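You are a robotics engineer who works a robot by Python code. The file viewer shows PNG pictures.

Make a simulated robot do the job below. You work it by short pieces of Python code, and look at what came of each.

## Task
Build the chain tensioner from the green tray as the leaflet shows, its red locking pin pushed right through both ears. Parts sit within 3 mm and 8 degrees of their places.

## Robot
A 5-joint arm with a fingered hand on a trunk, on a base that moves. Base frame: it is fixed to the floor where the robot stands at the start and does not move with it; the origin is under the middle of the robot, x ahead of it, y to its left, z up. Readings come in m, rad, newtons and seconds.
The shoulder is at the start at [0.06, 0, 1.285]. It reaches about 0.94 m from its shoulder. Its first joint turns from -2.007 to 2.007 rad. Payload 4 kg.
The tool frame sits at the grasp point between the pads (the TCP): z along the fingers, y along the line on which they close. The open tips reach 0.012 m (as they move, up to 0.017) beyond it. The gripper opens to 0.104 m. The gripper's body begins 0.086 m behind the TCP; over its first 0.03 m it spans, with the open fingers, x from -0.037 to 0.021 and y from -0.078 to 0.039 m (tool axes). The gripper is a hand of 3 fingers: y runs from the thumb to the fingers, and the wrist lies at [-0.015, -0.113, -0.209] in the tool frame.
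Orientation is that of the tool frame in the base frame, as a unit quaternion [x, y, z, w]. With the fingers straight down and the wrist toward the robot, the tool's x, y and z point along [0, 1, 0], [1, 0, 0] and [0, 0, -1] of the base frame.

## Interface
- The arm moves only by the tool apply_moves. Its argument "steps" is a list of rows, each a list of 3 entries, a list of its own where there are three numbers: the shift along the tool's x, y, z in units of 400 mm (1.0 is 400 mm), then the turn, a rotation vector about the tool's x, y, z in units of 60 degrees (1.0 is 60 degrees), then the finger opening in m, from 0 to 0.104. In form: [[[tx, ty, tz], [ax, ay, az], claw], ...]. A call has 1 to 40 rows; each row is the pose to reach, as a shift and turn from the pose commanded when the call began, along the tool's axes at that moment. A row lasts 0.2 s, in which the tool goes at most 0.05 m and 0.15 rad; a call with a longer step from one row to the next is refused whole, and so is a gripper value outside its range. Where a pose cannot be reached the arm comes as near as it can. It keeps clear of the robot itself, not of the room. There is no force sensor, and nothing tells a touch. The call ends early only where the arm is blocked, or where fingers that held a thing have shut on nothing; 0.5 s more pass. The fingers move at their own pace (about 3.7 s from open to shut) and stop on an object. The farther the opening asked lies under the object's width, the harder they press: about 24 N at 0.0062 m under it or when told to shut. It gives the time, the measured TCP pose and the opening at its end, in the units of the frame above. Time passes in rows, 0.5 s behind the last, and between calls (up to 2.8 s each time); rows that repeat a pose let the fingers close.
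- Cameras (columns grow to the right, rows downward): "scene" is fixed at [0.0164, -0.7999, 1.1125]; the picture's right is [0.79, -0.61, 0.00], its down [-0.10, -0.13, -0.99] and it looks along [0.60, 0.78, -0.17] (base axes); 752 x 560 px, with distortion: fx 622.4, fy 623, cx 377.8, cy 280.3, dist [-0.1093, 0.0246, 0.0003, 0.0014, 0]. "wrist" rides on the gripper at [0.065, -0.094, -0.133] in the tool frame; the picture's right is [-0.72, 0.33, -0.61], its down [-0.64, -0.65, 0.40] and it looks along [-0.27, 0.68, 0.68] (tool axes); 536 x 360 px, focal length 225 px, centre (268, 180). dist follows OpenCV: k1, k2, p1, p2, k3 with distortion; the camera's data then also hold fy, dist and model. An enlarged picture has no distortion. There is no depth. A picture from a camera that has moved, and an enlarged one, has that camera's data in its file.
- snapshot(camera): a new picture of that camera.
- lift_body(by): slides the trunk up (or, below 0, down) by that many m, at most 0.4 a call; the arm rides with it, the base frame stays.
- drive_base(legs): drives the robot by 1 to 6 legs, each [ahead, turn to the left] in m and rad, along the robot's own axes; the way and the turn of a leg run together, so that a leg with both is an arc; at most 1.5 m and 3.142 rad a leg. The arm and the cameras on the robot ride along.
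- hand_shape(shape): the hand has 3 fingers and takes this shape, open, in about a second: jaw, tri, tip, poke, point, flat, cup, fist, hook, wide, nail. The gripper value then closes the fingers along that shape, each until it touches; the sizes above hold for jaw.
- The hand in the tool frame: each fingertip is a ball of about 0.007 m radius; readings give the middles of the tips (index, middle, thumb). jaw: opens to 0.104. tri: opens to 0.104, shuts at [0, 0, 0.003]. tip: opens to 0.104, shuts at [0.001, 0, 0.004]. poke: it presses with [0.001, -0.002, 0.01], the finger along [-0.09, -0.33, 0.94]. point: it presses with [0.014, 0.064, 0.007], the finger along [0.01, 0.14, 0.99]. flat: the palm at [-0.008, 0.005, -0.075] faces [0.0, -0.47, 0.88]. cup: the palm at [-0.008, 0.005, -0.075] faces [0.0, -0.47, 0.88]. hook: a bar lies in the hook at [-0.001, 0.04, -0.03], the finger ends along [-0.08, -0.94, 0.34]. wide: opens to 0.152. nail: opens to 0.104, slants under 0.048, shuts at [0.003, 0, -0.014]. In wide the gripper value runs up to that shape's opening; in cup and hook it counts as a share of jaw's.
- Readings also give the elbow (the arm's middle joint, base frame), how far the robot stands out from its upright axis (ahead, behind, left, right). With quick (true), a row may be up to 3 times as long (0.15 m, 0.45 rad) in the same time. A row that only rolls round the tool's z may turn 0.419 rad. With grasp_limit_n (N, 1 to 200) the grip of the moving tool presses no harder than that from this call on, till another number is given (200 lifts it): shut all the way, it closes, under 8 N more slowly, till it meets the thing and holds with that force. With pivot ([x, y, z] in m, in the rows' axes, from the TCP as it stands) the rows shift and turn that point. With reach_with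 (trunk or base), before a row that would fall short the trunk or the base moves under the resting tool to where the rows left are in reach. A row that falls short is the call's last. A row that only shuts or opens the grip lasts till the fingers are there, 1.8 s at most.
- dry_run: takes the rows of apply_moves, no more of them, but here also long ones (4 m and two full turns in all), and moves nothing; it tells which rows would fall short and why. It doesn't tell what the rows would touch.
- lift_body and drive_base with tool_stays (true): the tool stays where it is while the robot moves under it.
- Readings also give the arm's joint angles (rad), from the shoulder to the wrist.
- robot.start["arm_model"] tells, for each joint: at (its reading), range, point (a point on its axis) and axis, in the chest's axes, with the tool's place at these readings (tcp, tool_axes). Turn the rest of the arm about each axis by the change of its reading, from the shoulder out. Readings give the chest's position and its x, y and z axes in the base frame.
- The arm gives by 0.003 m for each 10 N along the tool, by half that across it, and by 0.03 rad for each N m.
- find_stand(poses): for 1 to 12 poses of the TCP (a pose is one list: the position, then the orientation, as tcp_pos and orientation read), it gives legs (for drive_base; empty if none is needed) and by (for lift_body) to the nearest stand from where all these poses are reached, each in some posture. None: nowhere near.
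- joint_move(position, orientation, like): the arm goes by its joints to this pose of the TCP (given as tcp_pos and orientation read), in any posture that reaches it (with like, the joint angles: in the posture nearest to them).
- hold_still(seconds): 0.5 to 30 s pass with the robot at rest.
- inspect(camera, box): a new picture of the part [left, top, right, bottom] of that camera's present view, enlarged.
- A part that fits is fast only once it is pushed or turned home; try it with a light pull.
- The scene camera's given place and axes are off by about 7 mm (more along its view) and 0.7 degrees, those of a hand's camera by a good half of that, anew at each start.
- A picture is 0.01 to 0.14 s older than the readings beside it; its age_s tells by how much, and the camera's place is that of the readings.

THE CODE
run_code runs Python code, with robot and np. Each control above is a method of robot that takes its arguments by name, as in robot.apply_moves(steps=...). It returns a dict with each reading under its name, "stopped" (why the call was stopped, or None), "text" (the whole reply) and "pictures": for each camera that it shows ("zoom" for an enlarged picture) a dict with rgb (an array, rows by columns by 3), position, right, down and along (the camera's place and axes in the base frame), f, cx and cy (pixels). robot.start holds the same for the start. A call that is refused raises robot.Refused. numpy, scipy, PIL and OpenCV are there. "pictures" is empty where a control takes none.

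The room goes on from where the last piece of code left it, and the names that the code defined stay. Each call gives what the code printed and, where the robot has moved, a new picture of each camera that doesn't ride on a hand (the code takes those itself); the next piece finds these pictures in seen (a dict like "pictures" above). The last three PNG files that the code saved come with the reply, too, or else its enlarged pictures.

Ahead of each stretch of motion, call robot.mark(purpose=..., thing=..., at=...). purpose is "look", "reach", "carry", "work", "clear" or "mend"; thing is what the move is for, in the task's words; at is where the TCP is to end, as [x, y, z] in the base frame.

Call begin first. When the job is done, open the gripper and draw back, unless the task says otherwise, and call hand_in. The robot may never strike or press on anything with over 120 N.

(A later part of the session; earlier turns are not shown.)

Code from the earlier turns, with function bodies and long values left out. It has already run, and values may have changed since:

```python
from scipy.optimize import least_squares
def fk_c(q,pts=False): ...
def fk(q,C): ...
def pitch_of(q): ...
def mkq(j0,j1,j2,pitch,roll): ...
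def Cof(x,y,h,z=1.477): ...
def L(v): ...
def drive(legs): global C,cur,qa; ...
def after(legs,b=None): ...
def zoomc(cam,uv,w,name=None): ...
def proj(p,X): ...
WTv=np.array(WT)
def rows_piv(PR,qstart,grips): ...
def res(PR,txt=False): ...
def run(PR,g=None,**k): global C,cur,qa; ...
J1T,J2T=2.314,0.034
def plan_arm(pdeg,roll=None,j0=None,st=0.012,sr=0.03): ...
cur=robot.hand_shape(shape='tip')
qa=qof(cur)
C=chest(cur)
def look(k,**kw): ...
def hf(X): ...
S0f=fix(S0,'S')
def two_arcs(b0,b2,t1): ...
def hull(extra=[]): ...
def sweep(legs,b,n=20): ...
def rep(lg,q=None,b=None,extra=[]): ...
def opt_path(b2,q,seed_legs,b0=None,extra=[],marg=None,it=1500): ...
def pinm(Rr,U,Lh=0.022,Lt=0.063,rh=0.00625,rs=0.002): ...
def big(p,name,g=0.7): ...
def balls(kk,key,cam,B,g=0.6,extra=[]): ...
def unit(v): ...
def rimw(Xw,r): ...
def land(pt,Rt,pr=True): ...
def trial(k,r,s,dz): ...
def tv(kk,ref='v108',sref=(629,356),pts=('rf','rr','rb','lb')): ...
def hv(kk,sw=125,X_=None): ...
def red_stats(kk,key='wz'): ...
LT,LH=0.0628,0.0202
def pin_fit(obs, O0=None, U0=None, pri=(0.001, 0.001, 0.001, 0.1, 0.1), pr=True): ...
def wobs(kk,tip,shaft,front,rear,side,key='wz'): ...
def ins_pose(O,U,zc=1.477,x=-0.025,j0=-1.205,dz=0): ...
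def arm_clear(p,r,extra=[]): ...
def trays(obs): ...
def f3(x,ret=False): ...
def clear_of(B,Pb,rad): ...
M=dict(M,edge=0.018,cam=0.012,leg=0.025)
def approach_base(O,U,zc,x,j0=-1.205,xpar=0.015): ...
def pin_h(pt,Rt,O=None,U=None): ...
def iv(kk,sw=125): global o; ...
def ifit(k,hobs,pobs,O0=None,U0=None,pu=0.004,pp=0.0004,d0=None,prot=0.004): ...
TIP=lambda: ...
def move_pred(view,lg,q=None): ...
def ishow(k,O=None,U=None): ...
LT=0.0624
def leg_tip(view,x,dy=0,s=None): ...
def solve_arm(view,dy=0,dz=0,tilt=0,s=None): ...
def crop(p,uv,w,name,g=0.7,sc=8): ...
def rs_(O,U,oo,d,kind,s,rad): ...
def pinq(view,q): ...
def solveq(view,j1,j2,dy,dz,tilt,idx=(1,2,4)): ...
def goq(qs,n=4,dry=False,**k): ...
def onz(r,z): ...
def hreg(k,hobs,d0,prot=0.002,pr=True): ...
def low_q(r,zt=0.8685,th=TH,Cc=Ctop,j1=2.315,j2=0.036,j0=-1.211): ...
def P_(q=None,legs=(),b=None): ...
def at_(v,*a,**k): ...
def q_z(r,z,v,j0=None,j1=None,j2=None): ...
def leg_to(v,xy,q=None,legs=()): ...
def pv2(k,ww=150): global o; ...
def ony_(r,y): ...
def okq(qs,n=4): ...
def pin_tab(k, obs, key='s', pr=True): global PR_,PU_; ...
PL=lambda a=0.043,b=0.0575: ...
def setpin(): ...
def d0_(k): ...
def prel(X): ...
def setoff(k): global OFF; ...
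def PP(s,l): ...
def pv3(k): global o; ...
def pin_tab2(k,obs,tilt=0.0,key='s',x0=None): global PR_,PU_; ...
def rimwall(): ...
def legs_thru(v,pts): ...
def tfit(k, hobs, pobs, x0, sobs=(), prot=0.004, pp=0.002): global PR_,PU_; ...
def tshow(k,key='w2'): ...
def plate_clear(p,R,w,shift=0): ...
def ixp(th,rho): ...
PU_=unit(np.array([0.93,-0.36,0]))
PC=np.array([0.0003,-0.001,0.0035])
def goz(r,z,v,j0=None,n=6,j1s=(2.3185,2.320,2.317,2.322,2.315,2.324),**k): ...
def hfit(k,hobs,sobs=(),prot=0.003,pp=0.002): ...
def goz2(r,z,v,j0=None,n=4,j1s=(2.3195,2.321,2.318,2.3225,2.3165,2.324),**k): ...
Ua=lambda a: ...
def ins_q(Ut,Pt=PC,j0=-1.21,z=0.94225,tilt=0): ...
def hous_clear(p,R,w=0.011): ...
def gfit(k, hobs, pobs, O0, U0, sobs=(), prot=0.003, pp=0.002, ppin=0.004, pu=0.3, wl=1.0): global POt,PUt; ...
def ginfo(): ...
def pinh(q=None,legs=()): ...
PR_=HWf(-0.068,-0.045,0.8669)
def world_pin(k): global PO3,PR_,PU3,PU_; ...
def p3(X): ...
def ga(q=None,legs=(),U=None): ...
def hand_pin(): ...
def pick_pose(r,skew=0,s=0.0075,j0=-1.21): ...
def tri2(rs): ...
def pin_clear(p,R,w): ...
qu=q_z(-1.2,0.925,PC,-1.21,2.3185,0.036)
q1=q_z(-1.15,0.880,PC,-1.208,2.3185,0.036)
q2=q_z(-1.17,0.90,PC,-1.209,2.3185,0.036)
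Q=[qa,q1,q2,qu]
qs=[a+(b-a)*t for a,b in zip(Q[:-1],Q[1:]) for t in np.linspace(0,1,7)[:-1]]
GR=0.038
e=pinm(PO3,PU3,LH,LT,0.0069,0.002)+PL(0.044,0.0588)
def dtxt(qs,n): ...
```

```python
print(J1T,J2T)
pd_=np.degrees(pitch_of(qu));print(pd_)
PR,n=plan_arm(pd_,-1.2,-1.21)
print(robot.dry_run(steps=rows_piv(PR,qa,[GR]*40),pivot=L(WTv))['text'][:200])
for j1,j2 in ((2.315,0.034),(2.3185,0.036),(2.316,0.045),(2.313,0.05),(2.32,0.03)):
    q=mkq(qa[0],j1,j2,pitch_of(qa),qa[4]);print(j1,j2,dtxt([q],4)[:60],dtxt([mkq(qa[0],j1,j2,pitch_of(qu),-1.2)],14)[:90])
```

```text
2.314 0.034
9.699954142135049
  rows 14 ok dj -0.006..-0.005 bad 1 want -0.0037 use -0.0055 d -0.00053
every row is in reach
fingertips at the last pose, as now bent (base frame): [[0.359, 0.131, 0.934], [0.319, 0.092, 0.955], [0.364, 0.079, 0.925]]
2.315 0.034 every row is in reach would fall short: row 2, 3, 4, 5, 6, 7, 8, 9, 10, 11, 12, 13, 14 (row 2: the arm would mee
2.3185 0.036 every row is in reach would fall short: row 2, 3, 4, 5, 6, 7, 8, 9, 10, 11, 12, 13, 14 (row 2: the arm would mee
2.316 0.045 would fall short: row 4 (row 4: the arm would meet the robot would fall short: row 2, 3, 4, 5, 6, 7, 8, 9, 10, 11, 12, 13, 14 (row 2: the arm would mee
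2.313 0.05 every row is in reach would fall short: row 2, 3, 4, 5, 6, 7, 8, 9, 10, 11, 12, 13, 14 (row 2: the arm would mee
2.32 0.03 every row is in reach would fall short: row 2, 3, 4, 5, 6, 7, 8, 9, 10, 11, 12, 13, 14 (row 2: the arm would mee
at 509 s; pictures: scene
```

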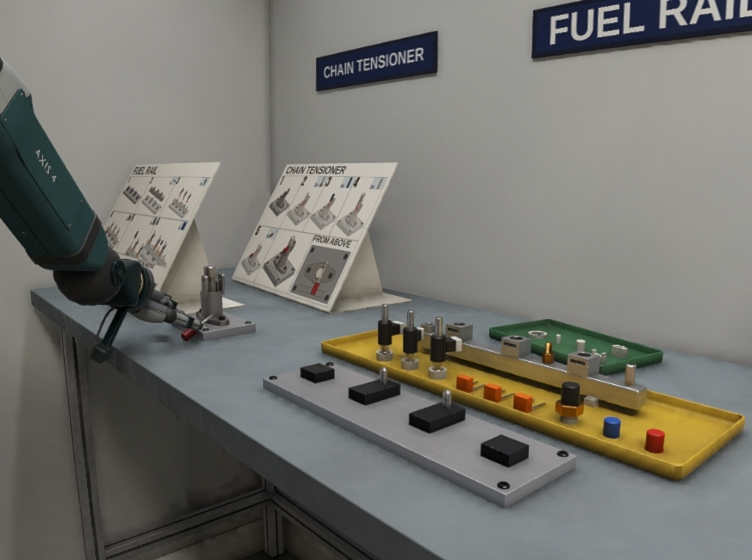

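```python
run(PR);print(cur['stopped'],at_(PC),hous_clear(*P_(),0.038),pin_clear(*P_(),0.038))
# stand 18 mm short of the pinch, so that the hand can sink behind the plate's edge
qpk,bpk=pick_pose(-1.2,-0.5,0.0075)
G=PO3+PU3*0.0075
lb=least_squares(lambda l:at_(PC,qpk,[l],bpk)[:2]-(G-0.012*unit(np.r_[PU3[:2],0]))[:2],[0,0]).x;bpre=after([lb],bpk);print(lb,bpre)
lg=opt_path(bpre,qa,[[-0.2911,-0.5541],[0.3161,0.2163],[0.1541,0.5736]],marg=dict(M,housing=0.012,inj=0.03),it=600)
B=sweep(lg,np.array(cur['robot x, y, heading']),20);print(min(min(hous_clear(*P_(qa,b=b),0.038)) for b in B),min(min(pin_clear(*P_(qa,b=b),0.038)) for b in B))
print(np.array([hf(at_(PC,qa,b=b))[:2]*1e3 for b in B[::3]]).round(0).tolist())
```

```text
[-1.21   2.313  0.037 -0.609 -1.203] pitch 9.8 [0.358, 0.1052, 0.9295] 0.0389 []
None [0.3637 0.1028 0.9274] [18.4, 44.1, 27.6] [52.5, 65.3, 31.7]
[-0.0212 -0.0161] [-0.1073 -0.5099 -0.1623]
cost 1.10 [[-0.2767, -0.5351], [0.2805, 0.1251], [0.1569, 0.6298]] {'leafFR': 0.112, 'leafCT': 0.232, 'inj': 0.028, 'rail': 0.104, 'housing': 0.015, 'wall': 0.36, 'cam': 0.36, 'right': 0.246, 'lwall': 0.36, 'leafCP': 0.36, 'edge': 0.4, 'basewall': 0.45, 'leg': 0.194} base box [-0.43 -0.51 -0.92] [-0.11 -0.23 -0.16]
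16.0 31.7
[[-39.0, -20.0], [-41.0, -52.0], [-46.0, -84.0], [-53.0, -115.0], [-63.0, -146.0], [-76.0, -175.0], [-91.0, -204.0], [-89.0, -220.0], [-66.0, -242.0], [-42.0, -263.0], [-18.0, -284.0], [6.0, -304.0], [31.0, -324.0], [56.0, -343.0], [54.0, -306.0], [46.0, -252.0], [33.0, -199.0], [15.0, -148.0], [-9.0, -99.0], [-37.0, -52.0]]
at 512 s; pictures: scene
```

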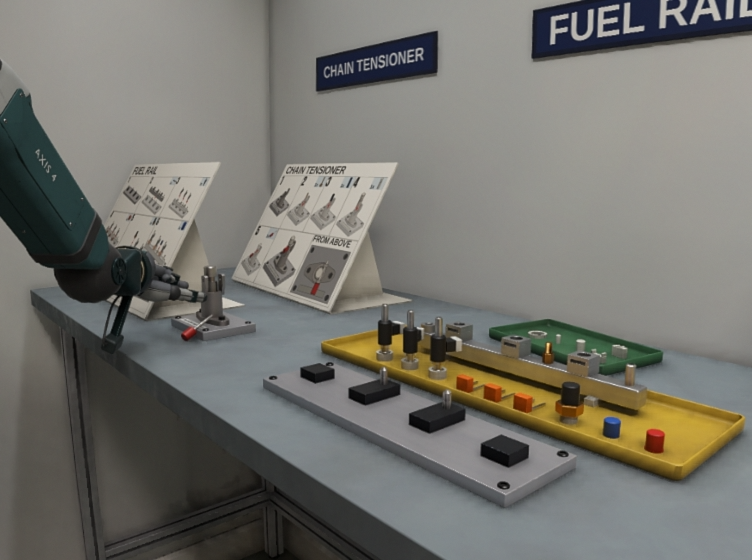

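```python
lb=least_squares(lambda l:at_(PC,qpk,[l],bpk)[:2]-(G-0.022*unit(np.r_[PU3[:2],0]))[:2],[0,0]).x;bpre=after([lb],bpk);print(lb,bpre)
lg=opt_path(bpre,qa,lg,marg=dict(M,housing=0.015,inj=0.035),it=600)
B=sweep(lg,np.array(cur['robot x, y, heading']),20);print([min(hous_clear(*P_(qa,b=b),0.038)) for b in B[list(range(6))+list(range(-10,0))]])
m,_=clear_of(B,(lambda pR:pR[0]+hull()[:,:3]@pR[1].T)(fk(qa,Cof(0,0,0,C[0][2]))),hull()[:,3])
if m['inj']>0.028:
    drive(lg[:2]);print(after(lg[:2],(-0.2105,-0.393,-0.382)))
    l3=leg_to(PC,(G-0.022*unit(np.r_[PU3[:2],0])),qpk);print(l3,ga(qpk,[l3]));rep([l3])
    l4=leg_to(PC,G,qpk,[l3]);print(l4,ga(qpk,[l3,l4]))
```

```text
[-0.039 -0.03 ] [-0.1249 -0.5069 -0.1761]
cost 1.14 [[-0.3036, -0.5647], [0.3062, 0.1563], [0.1422, 0.6143]] {'leafFR': 0.112, 'leafCT': 0.24, 'inj': 0.033, 'rail': 0.108, 'housing': 0.015, 'wall': 0.36, 'cam': 0.36, 'right': 0.245, 'lwall': 0.36, 'leafCP': 0.36, 'edge': 0.415, 'basewall': 0.433, 'leg': 0.213} base box [-0.45 -0.51 -0.95] [-0.12 -0.21 -0.18]
[18.4, 16.7, 17.1, 19.8, 26.3, 34.9, 102.4, 87.8, 74.4, 60.7, 47.5, 37.0, 28.5, 29.2, 38.7, 47.4]
drive [-0.2453, -0.4507, -0.81] [-1.21   2.311  0.044 -0.613 -1.201] [0.4808, -0.2392, 0.9292] [] dt 4.4
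[-0.2488 -0.4418 -0.7904]
[0.1653 0.6746] a 55.0 skew -1.1
[[0.1653, 0.6746]] {'leafFR': 0.131, 'leafCT': 0.239, 'inj': 0.026, 'rail': 0.1, 'housing': 0.031, 'wall': 0.36, 'cam': 0.36, 'right': 0.226, 'lwall': 0.36, 'leafCP': 0.36, 'edge': 0.398, 'basewall': 0.674, 'leg': 0.182} base box [-0.25 -0.52 -0.81] [-0.1  -0.45 -0.14]
[0.0379 0.0277] a 54.9 skew -2.5
at 516 s; pictures: scene
```

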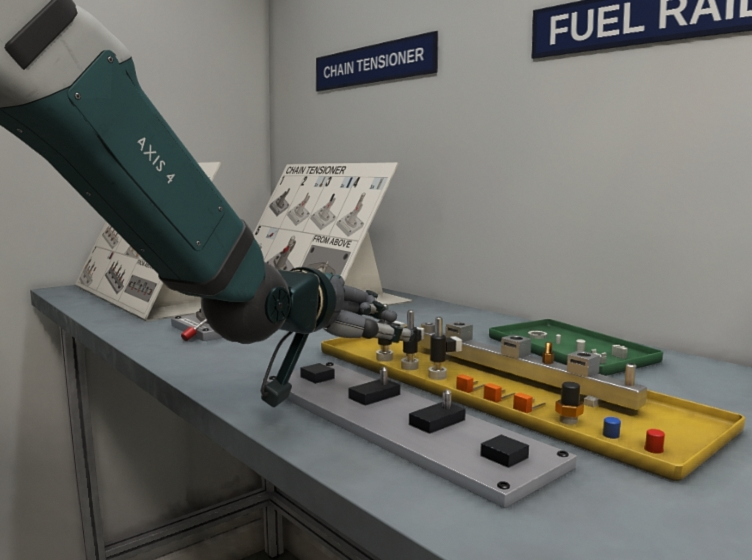

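```python
b0=np.array(cur['robot x, y, heading'])
for t1 in (0.15,0.25,0.35,0.45,0.55):
    lg=two_arcs(b0,bpre,t1);rep(lg)
```

```text
[[0.0079, 0.15], [0.1266, 0.4839]] {'leafFR': 0.131, 'leafCT': 0.246, 'inj': 0.026, 'rail': 0.1, 'housing': 0.033, 'wall': 0.36, 'cam': 0.36, 'right': 0.226, 'lwall': 0.36, 'leafCP': 0.36, 'edge': 0.415, 'basewall': 0.673, 'leg': 0.213} base box [-0.25 -0.51 -0.81] [-0.12 -0.45 -0.18]
[[0.0292, 0.25], [0.1055, 0.3839]] {'leafFR': 0.131, 'leafCT': 0.248, 'inj': 0.026, 'rail': 0.1, 'housing': 0.033, 'wall': 0.36, 'cam': 0.36, 'right': 0.226, 'lwall': 0.36, 'leafCP': 0.36, 'edge': 0.415, 'basewall': 0.674, 'leg': 0.213} base box [-0.25 -0.51 -0.81] [-0.12 -0.45 -0.18]
[[0.0506, 0.35], [0.0844, 0.2839]] {'leafFR': 0.131, 'leafCT': 0.252, 'inj': 0.026, 'rail': 0.1, 'housing': 0.034, 'wall': 0.36, 'cam': 0.36, 'right': 0.226, 'lwall': 0.36, 'leafCP': 0.36, 'edge': 0.415, 'basewall': 0.674, 'leg': 0.213} base box [-0.25 -0.51 -0.81] [-0.12 -0.45 -0.18]
[[0.0721, 0.45], [0.0632, 0.1839]] {'leafFR': 0.131, 'leafCT': 0.251, 'inj': 0.026, 'rail': 0.1, 'housing': 0.036, 'wall': 0.36, 'cam': 0.36, 'right': 0.226, 'lwall': 0.36, 'leafCP': 0.36, 'edge': 0.415, 'basewall': 0.674, 'leg': 0.213} base box [-0.25 -0.51 -0.81] [-0.12 -0.45 -0.18]
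[[0.0936, 0.55], [0.0419, 0.0839]] {'leafFR': 0.131, 'leafCT': 0.249, 'inj': 0.026, 'rail': 0.1, 'housing': 0.044, 'wall': 0.36, 'cam': 0.36, 'right': 0.226, 'lwall': 0.36, 'leafCP': 0.36, 'edge': 0.415, 'basewall': 0.674, 'leg': 0.213} base box [-0.25 -0.51 -0.81] [-0.12 -0.45 -0.18]
at 516 s; pictures: none, as the robot has not moved
```

```python
lg=two_arcs(b0,bpre,0.55);drive(lg);print(bpre)
print(p3(at_(PC,qpk)),ga(qpk));l4=leg_to(PC,G,qpk);print(l4,ga(qpk,[l4]))
o=look('v153',wuv=(200,235),ww=130,suv=proj(S0f,np.r_[(PR_+PU_*0.02)[:2],0.895]),sw=150);o['w2']=zoomc('wrist',(230,220),240)
big(o['w2'],'a.png',0.7);big(o['wz'],'b.png',0.6);big(o['s'],'c.png',0.7)
```

```text
drive [-0.1244, -0.5059, -0.184] [-1.21   2.307  0.045 -0.613 -1.203] [0.3377, 0.0903, 0.9313] [] dt 3.0
[-0.1249 -0.5069 -0.1761]
[-9.1 -4.   7. ] a 55.0 skew 1.5
[0.037  0.0353] a 55.0 skew -0.4
at 519 s; pictures: scene, a.png, b.png, c.png
```

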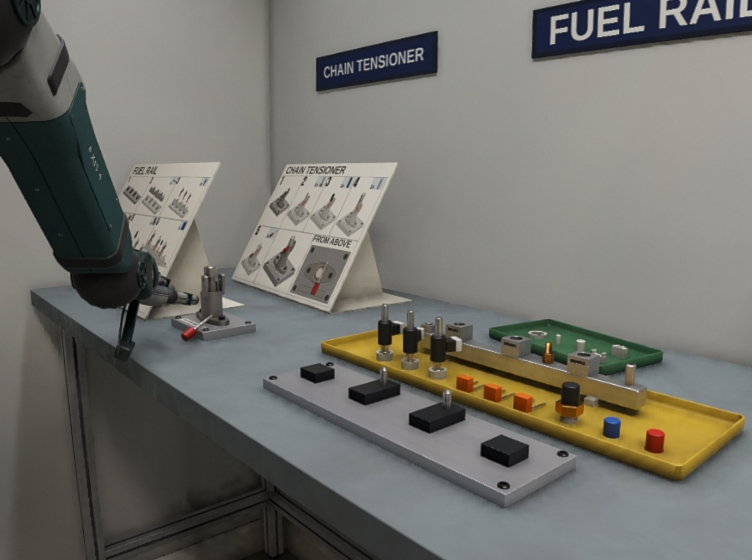

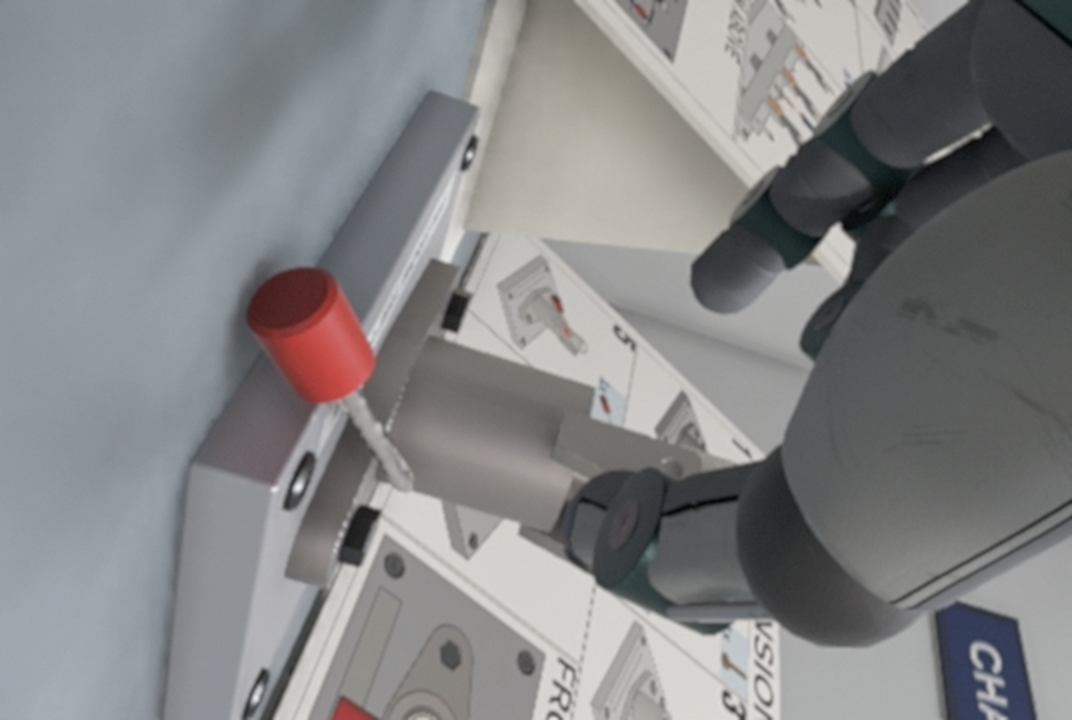

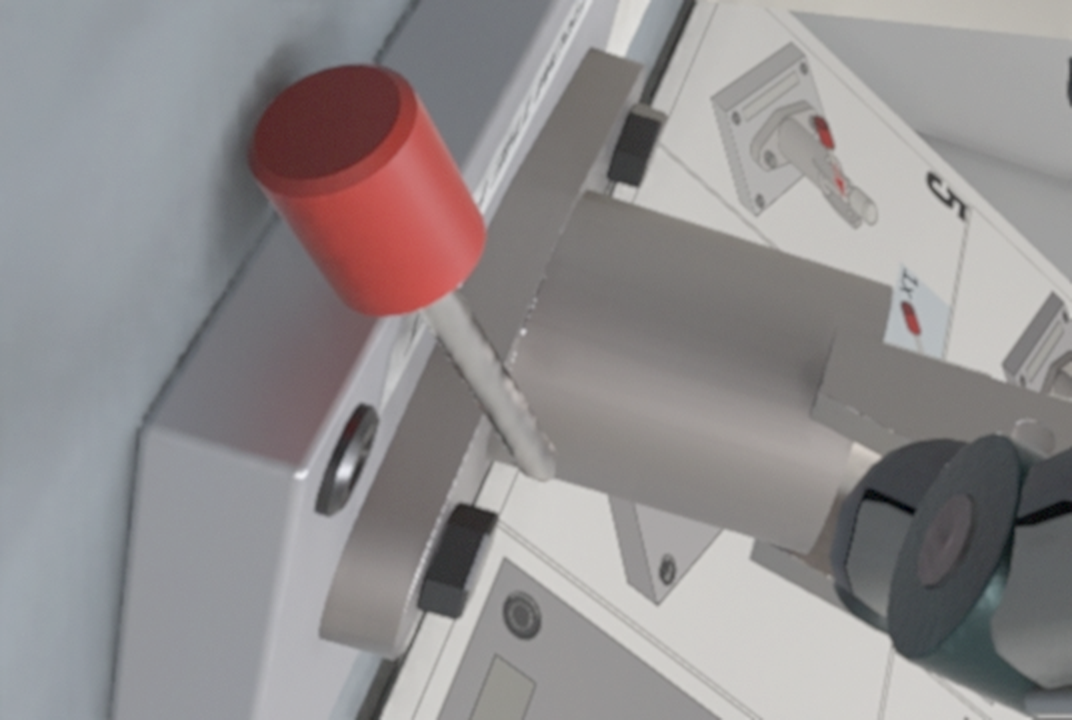

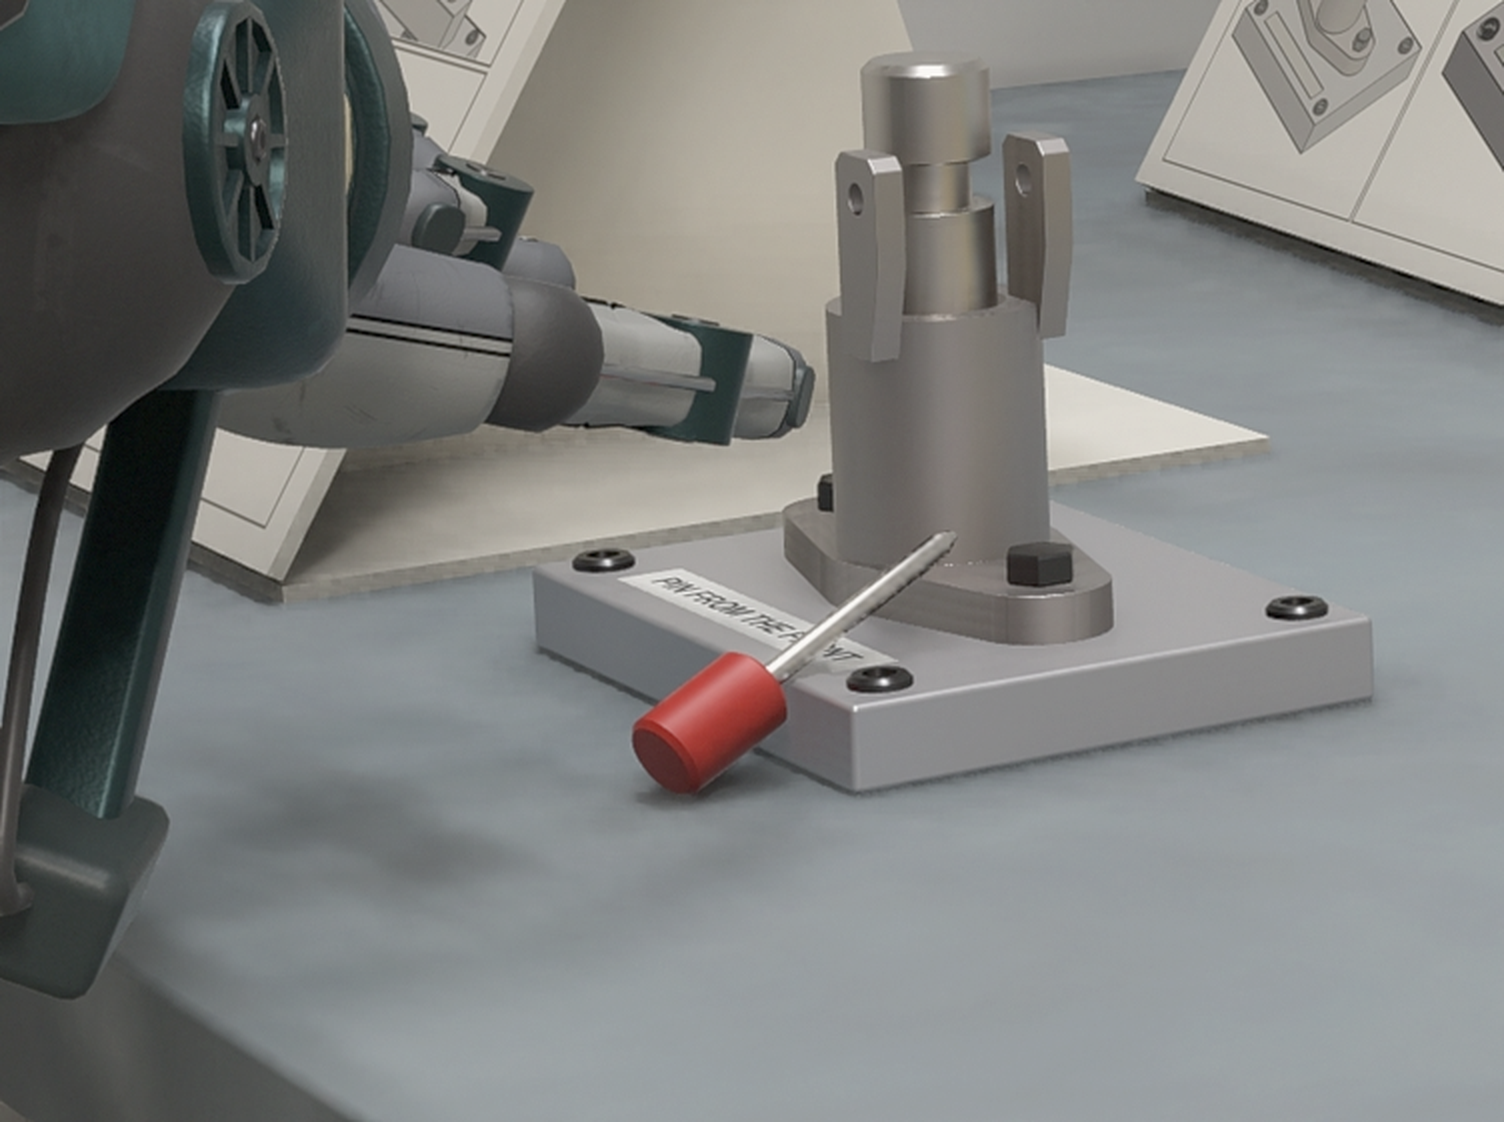

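```python
O0,U0=hand_pin()
gfit('v153',[('FRb','wz',143,428),('FRt','wz',301,473),('FR','wz',353,462),('FLb','w2',429,93),('FLt','w2',479,107),('RR','w2',260,694),('ebr','wz',812,410)],
 [('wz',333,123,'c',0,0),('wz',545,472,'c',LT,0),('s',660,760,'c',0,0),('s',953,536,'c',LT,0)],O0,U0)
old=(PO3.copy(),PU3.copy());world_pin('v153');print(PO3-old[0],PU3-old[1]);pinh()
ft=np.array(cur['fingertips']);Bf=[list(ft[2])+[0.0072],list(ft[0])+[0.006]]
e=pinm(PO3,PU3,LH,LT,0.0069,0.002)+PL(0.044,0.0588)
balls('v153','s','s',Bf,extra=e).save('c.png');balls('v153','wz','w',Bf,extra=e).save('b.png')
qpk=q_z(-1.2,(PO3+PU3*0.0075)[2],PC,-1.21,2.3185,0.036)
for t in np.linspace(0,1,9):
    q=qa+(qpk-qa)*t;print(p3(at_(PC,q)),pin_clear(*P_(q),0.034),plate_clear(*P_(q),0.034),hf(at_([0.065,-0.094,-0.133],q)).round(3))
```

```text
dd [-0.0005 -0.006  -0.001  -0.0033 -0.0024 -0.0043] res [ 0.3 -0.3  0.1 -0.2  0.3  0.1  0.2 -0.2  0.3  0.5 -0.3 -0.1 -0.5  0.4  1.   0.3 -0.5  0.6 -0.3  0.6 -1.9  0.   0.   0.  -0.   0.   0.  -0.   0.   0.   0.1
 -0.  -0.1]
OFF [ 0.0003 -0.0071 -0.0032 -0.0026  0.0024  0.0007] vs reading [ 0.0002 -0.0025 -0.002 ]
U [-0.677  0.072  0.733] a 42.9 skew 4.8 pinch s 31.0 off-centre -51.6 tips apart 52.5 n [-0.73  0.03 -0.68] axis pt [ 0.0367 -0.0184  0.0394]
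[-0.0002 -0.      0.0003] [ 0.0031  0.0043 -0.0103]
rear [-68.4 -43.5 866.7] tip [-12.5 -29.  890.3] yaw 14.5 tilt 22.3 | at edge: s 27.2 y -37.2 z 877.0
[30.6  8.7 53.3] [53.4, 71.3, 37.6] (np.float64(43.0), 42) [-0.187 -0.157  0.899]
[25.9  7.  47.1] [46.1, 65.4, 32.1] (np.float64(37.0), 42) [-0.189 -0.159  0.897]
[21.   5.1 41. ] [39.1, 59.6, 27.5] (np.float64(31.1), 42) [-0.191 -0.162  0.895]
[16.   3.1 35. ] [32.7, 54.0, 23.6] (np.float64(26.2), 42) [-0.193 -0.165  0.893]
[10.9  1.  29.2] [26.5, 48.7, 20.5] (np.float64(22.5), 42) [-0.195 -0.168  0.891]
[ 5.6 -1.3 23.5] [20.4, 44.1, 18.3] (np.float64(20.6), 42) [-0.197 -0.171  0.889]
[ 0.3 -3.8 18. ] [14.6, 40.1, 17.2] (np.float64(20.9), 42) [-0.199 -0.174  0.888]
[-5.2 -6.3 12.7] [9.6, 36.9, 17.9] (np.float64(23.3), 42) [-0.201 -0.177  0.886]
[-10.8  -9.    7.5] [8.0, 34.6, 20.6] (np.float64(27.1), 42) [-0.204 -0.18   0.885]
at 519 s; pictures: c.png, b.png
```

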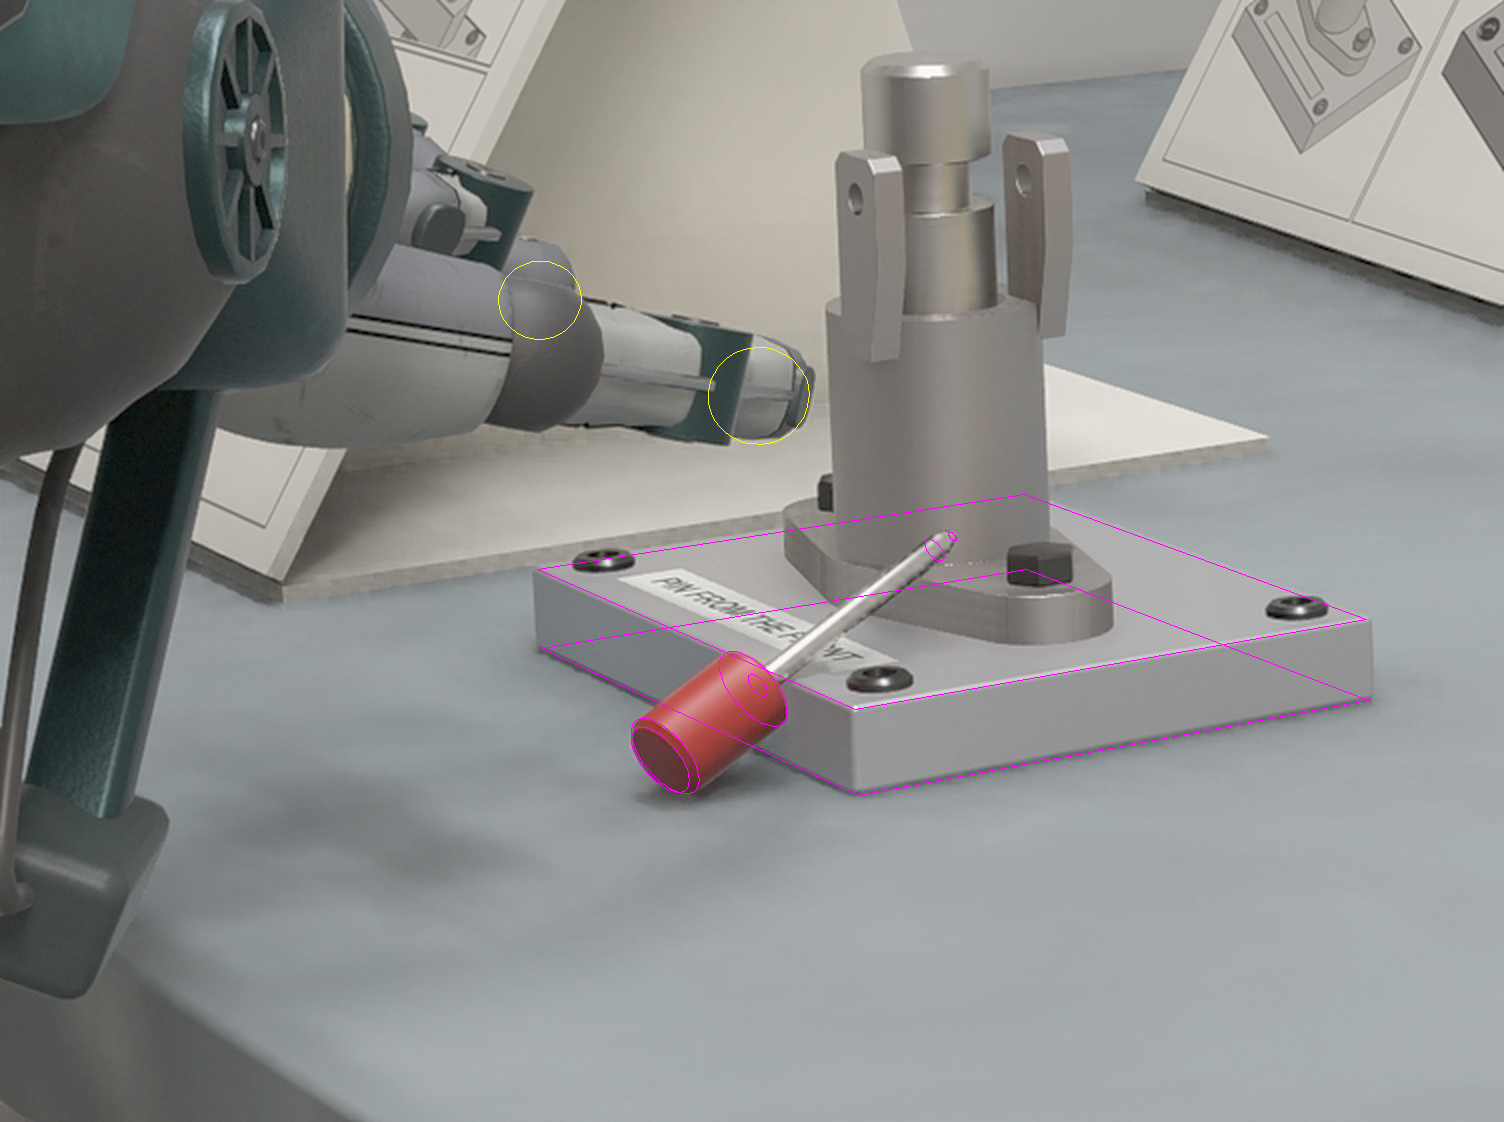

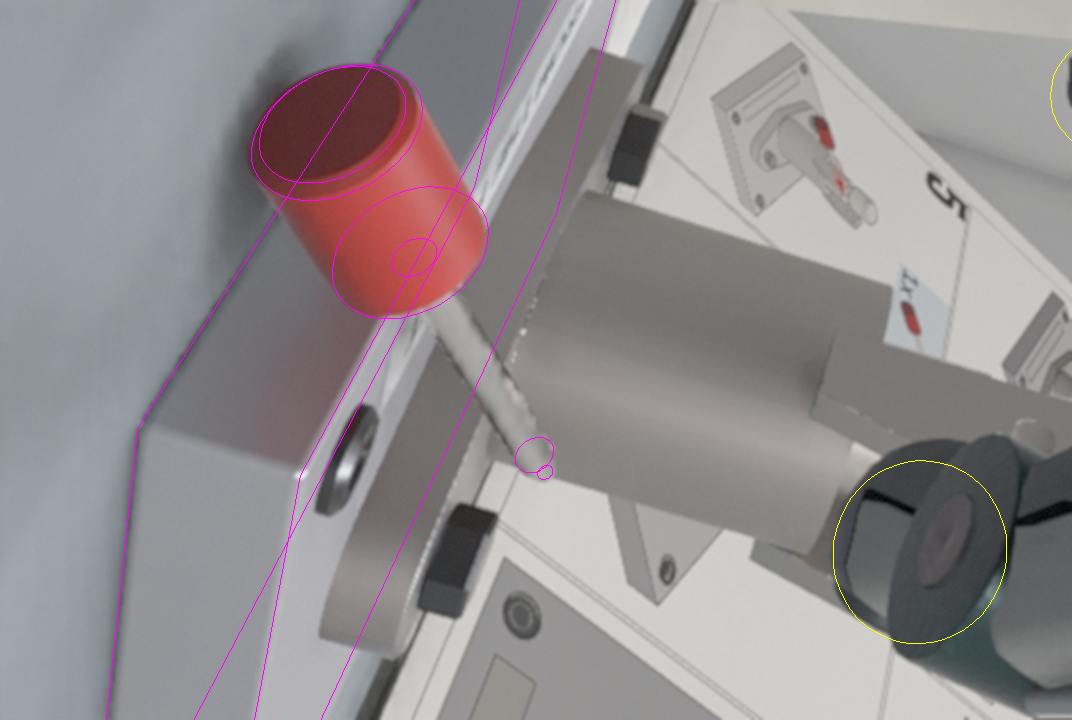

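```python
gfit('v153',[('FRb','wz',143,428),('FRt','wz',301,473),('FR','wz',353,462),('FLb','w2',429,93),('FLt','w2',479,107),('RR','w2',260,694)],
 [('wz',333,123,'c',0,0),('wz',545,472,'c',LT,0),('s',660,760,'c',0,0),('s',953,536,'c',LT,0)],O0,U0,sobs=[(ft[2],760,388),(ft[0],536,282)],pp=0.004,prot=0.005)
world_pin('v153');pinh();PO3,PU3=old
G=PO3+PU3*0.0075
qpk=q_z(-1.2,G[2]+0.0005,PC,-1.21,2.316,0.036)
l4=leg_to(PC,G-0.005*unit(np.r_[PU3[:2],0]),qpk);print(l4,ga(qpk,[l4]))
for t in np.linspace(0,1,11):
    q=qa+(qpk-qa)*t;print(p3(at_(PC,q,[l4])),pin_clear(*P_(q,[l4]),0.034),plate_clear(*P_(q,[l4]),0.034),hous_clear(*P_(q,[l4]),0.038))
```

```text
dd [ 0.0001 -0.0004  0.0003 -0.0006  0.0062 -0.0041] res [ 0.2 -0.3 -0.  -0.2  0.3 -0.1  0.2 -0.2  0.   0.5 -0.4 -0.4 -0.4  0.3  0.6  0.1 -0.1 -0.   0.1 -0.1  0.1 -0.1  0.1 -0.  -0.1  0.  -0.   0.1 -0.   0.   0.4
 -0.1 -0.   1.  -0.3  0.3]
OFF [ 0.0004 -0.0075 -0.0029 -0.0032  0.0086 -0.0034] vs reading [ 0.0003 -0.0029 -0.0017]
U [-0.679  0.075  0.73 ] a 43.1 skew 5.0 pinch s 31.1 off-centre -51.6 tips apart 52.5 n [-0.73  0.03 -0.68] axis pt [ 0.0366 -0.0183  0.0396]
rear [-68.7 -43.9 866.9] tip [-12.7 -29.6 890.4] yaw 14.3 tilt 22.1 | at edge: s 27.5 y -37.6 z 877.2
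[0.0372 0.0438] a 55.2 skew -0.4
[43.8 18.4 48.2] [58.7, 68.0, 34.5] (np.float64(40.3), 42) [36.2, 57.6, 31.8]
[40.1 17.  43.2] [52.7, 63.2, 30.1] (np.float64(34.8), 42) [36.7, 58.6, 33.9]
[36.3 15.5 38.3] [46.8, 58.5, 24.7] (np.float64(29.4), 42) [37.7, 59.6, 36.4]
[32.4 13.9 33.5] [41.1, 53.8, 19.6] (np.float64(24.4), 42) [38.8, 60.7, 39.6]
[28.4 12.2 28.7] [35.6, 49.2, 14.9] (np.float64(19.8), 42) [40.2, 62.0, 43.4]
[24.4 10.4 24.1] [30.6, 44.7, 10.9] (np.float64(15.3), 42) [41.6, 63.3, 47.7]
[20.2  8.5 19.5] [26.0, 40.2, 8.3] (np.float64(11.1), 42) [43.3, 64.7, 52.5]
[16.1  6.5 15.1] [21.9, 35.8, 6.8] (np.float64(7.8), 42) [45.1, 66.2, 55.7]
[11.8  4.5 10.8] [18.1, 31.6, 6.3] (np.float64(6.1), 42) [47.1, 68.2, 58.7]
[7.5 2.3 6.5] [14.7, 27.9, 6.9] (np.float64(6.9), 42) [49.2, 70.6, 61.9]
[3.1 0.  2.4] [11.7, 24.7, 8.4] (np.float64(9.5), 42) [51.6, 73.3, 65.2]
at 519 s; pictures: none, as the robot has not moved
```

```python
robot.mark(purpose='reach',thing='red locking pin',at=L(G))
drive([l4])
qpk=q_z(-1.2,G[2]+0.001,PC,-1.21,2.316,0.036)
print('end',p3(at_(PC,qpk)),ga(qpk),'OFF check',(P_()[0]-cur['tcp_pos']).round(4))
print(np.min([pin_clear(*P_(qa+(qpk-qa)*t),0.034) for t in np.linspace(0,1,11)],0))
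for j1 in (2.3125,2.316,2.3185,2.322):
    q=q_z(-1.2,G[2]+0.001,PC,-1.21,j1,0.036);print(j1,dtxt([q],6)[:70],'|',dtxt([q],14)[:70])
PR,n=plan_arm(np.degrees(pitch_of(qpk)),-1.2,-1.21);print(res(PR,True))
```

```text
drive [-0.0884, -0.5143, -0.14] [-1.208  2.307  0.045 -0.613 -1.203] [0.3507, 0.1026, 0.9297] [] dt 1.2
end [ 2.1 -1.8  3.4] a 55.1 skew -0.4 OFF check [-0.0023 -0.0046 -0.0001]
[10.1 25.8  8.5]
2.3125 every row is in reach | would fall short: row 3, 9 (row 3: the arm would meet the robot's body
2.316 every row is in reach | every row is in reach
2.3185 would fall short: row 6 (row 6: the arm would meet the robot's body; s | every row is in reach
2.322 would fall short: row 5, 6 (row 5: the arm would meet the robot's body | would fall short: row 12, 13, 14 (row 12: the arm would meet the robot
  rows 22 ok dj -0.001..0.006 bad 0 want 0.0014 use 0.0020 d -0.00034
every row is in reach
at 521 s; pictures: scene
```

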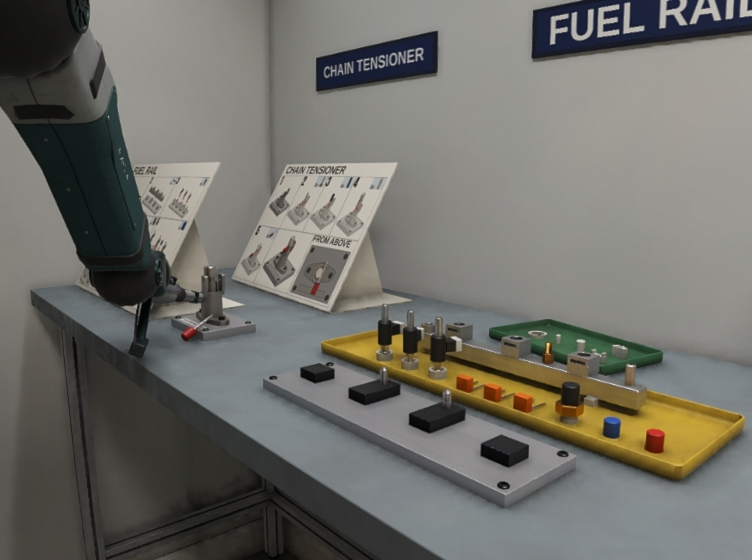

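```python
q=q_z(-1.2,G[2]+0.0005,PC,-1.208,2.316,0.036);print(p3(at_(PC,q)))
GR=0.030
goq([q],14)
pv3('v154');o['w3']=zoomc('wrist',(255,235),120);big(o['w3'],'b.png',0.6);print(p3(at_(PC)),ga())
```

```text
[ 2.6 -3.   2.6]
every row is in reach
[-1.21   2.306  0.051 -0.614 -1.203] pitch 9.9 [0.3486, 0.1039, 0.9301] 0.0344 ["stopped in row 1: the arm was blocked (arm near the robot's body); the commanded pose is now the measured one"]
dq err [-0.002  -0.01    0.015  -0.2572 -0.003 ] stopped in row 1: the arm was blocked (arm near the robot's body); the commanded pose is now the measured one
thumb [20.1 11.1 66.8] [[-0.0002, 0.0245, 0.0047], [-0.0095, -0.0028, -0.0486], [0.0001, -0.0224, 0.0032]]
[40.8 15.7 47.3] a 44.4 skew 2.7
at 521 s; pictures: scene, a.png, c.png, b.png
```

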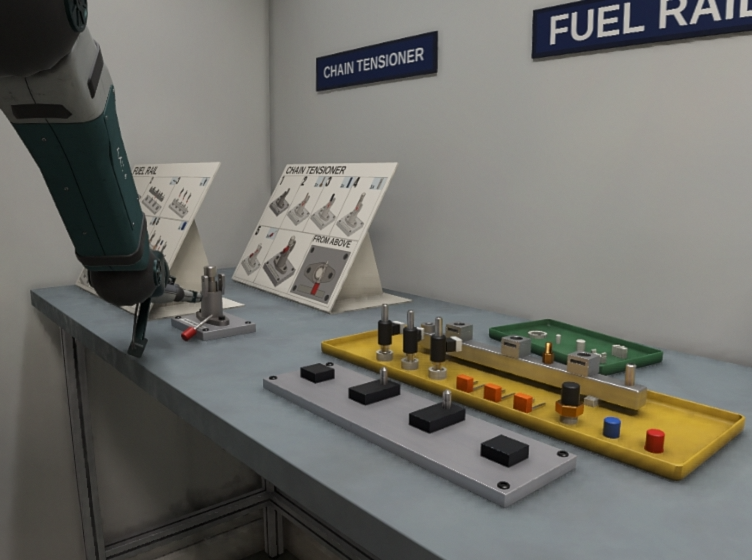

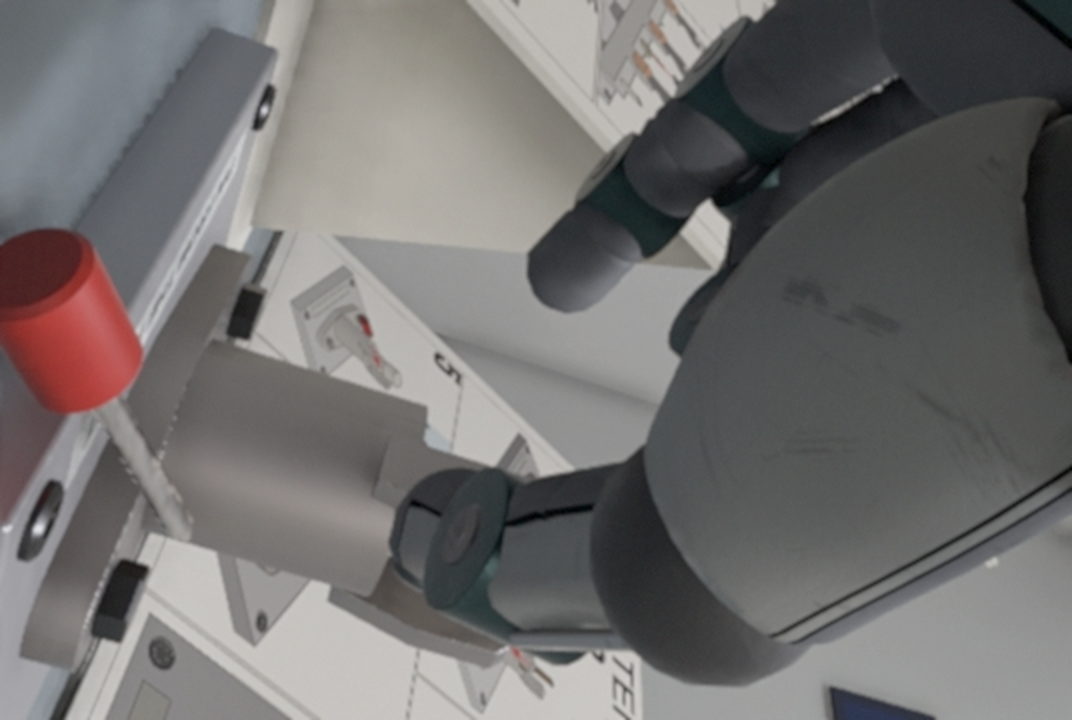

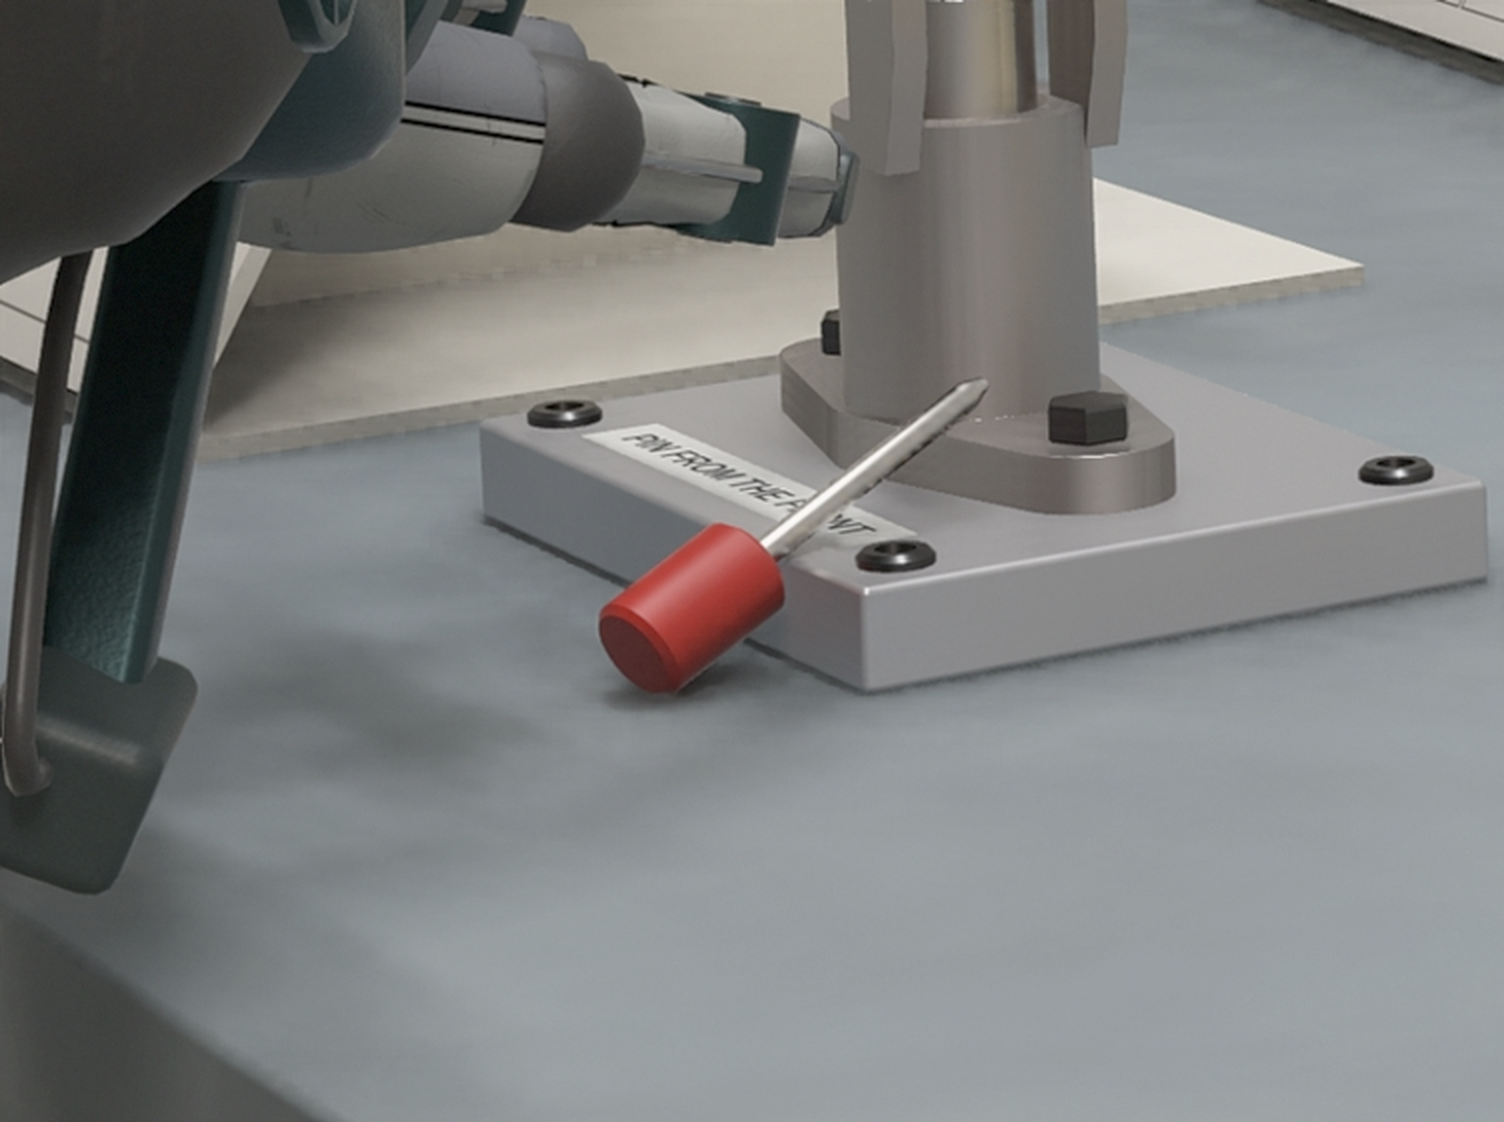

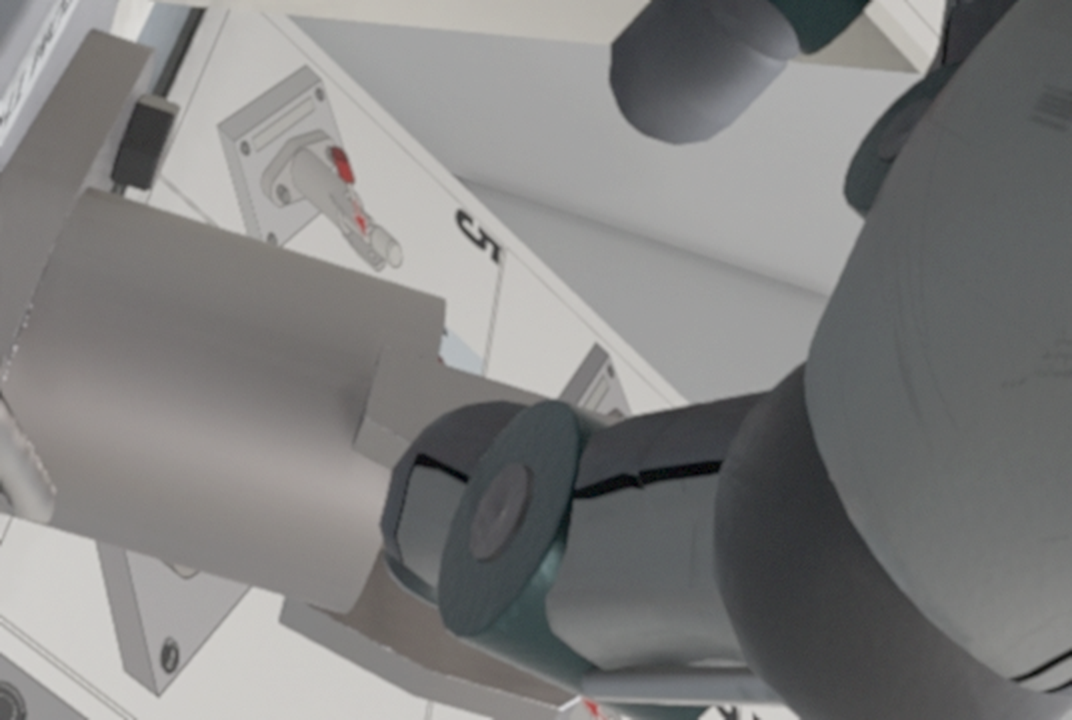

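```python
done=False
for j1 in (2.316,2.3185,2.314,2.320):
    qm=mkq(-1.21,j1,0.036,pitch_of(qa),qa[4]);q=q_z(-1.2,G[2]+0.0005,PC,-1.21,j1,0.036)
    qs=[qm]+[qm+(q-qm)*t for t in (0.25,0.5,0.75,1)]
    print(j1,dtxt(qs,3))
    if okq(qs,3):goq(qs,3);break
pv3('v155');o['w3']=zoomc('wrist',(255,235),120);big(o['w3'],'b.png',0.6);print(p3(at_(PC)),ga())
```

```text
2.316 every row is in reach
every row is in reach
[-1.21   2.314  0.038 -0.361 -1.201] pitch 24.1 [0.3362, 0.0816, 0.8746] 0.0284 []
dq err [ 0.     -0.002   0.002  -0.0042 -0.001 ] None
thumb [ 2.2 -5.6 12.9] [[0.0004, 0.0218, 0.0054], [-0.0084, -0.0041, -0.0472], [0.0002, -0.0226, 0.0029]]
[ 2.9 -1.2  4. ] a 55.0 skew -0.4
at 525 s; pictures: scene, a.png, c.png, b.png
```

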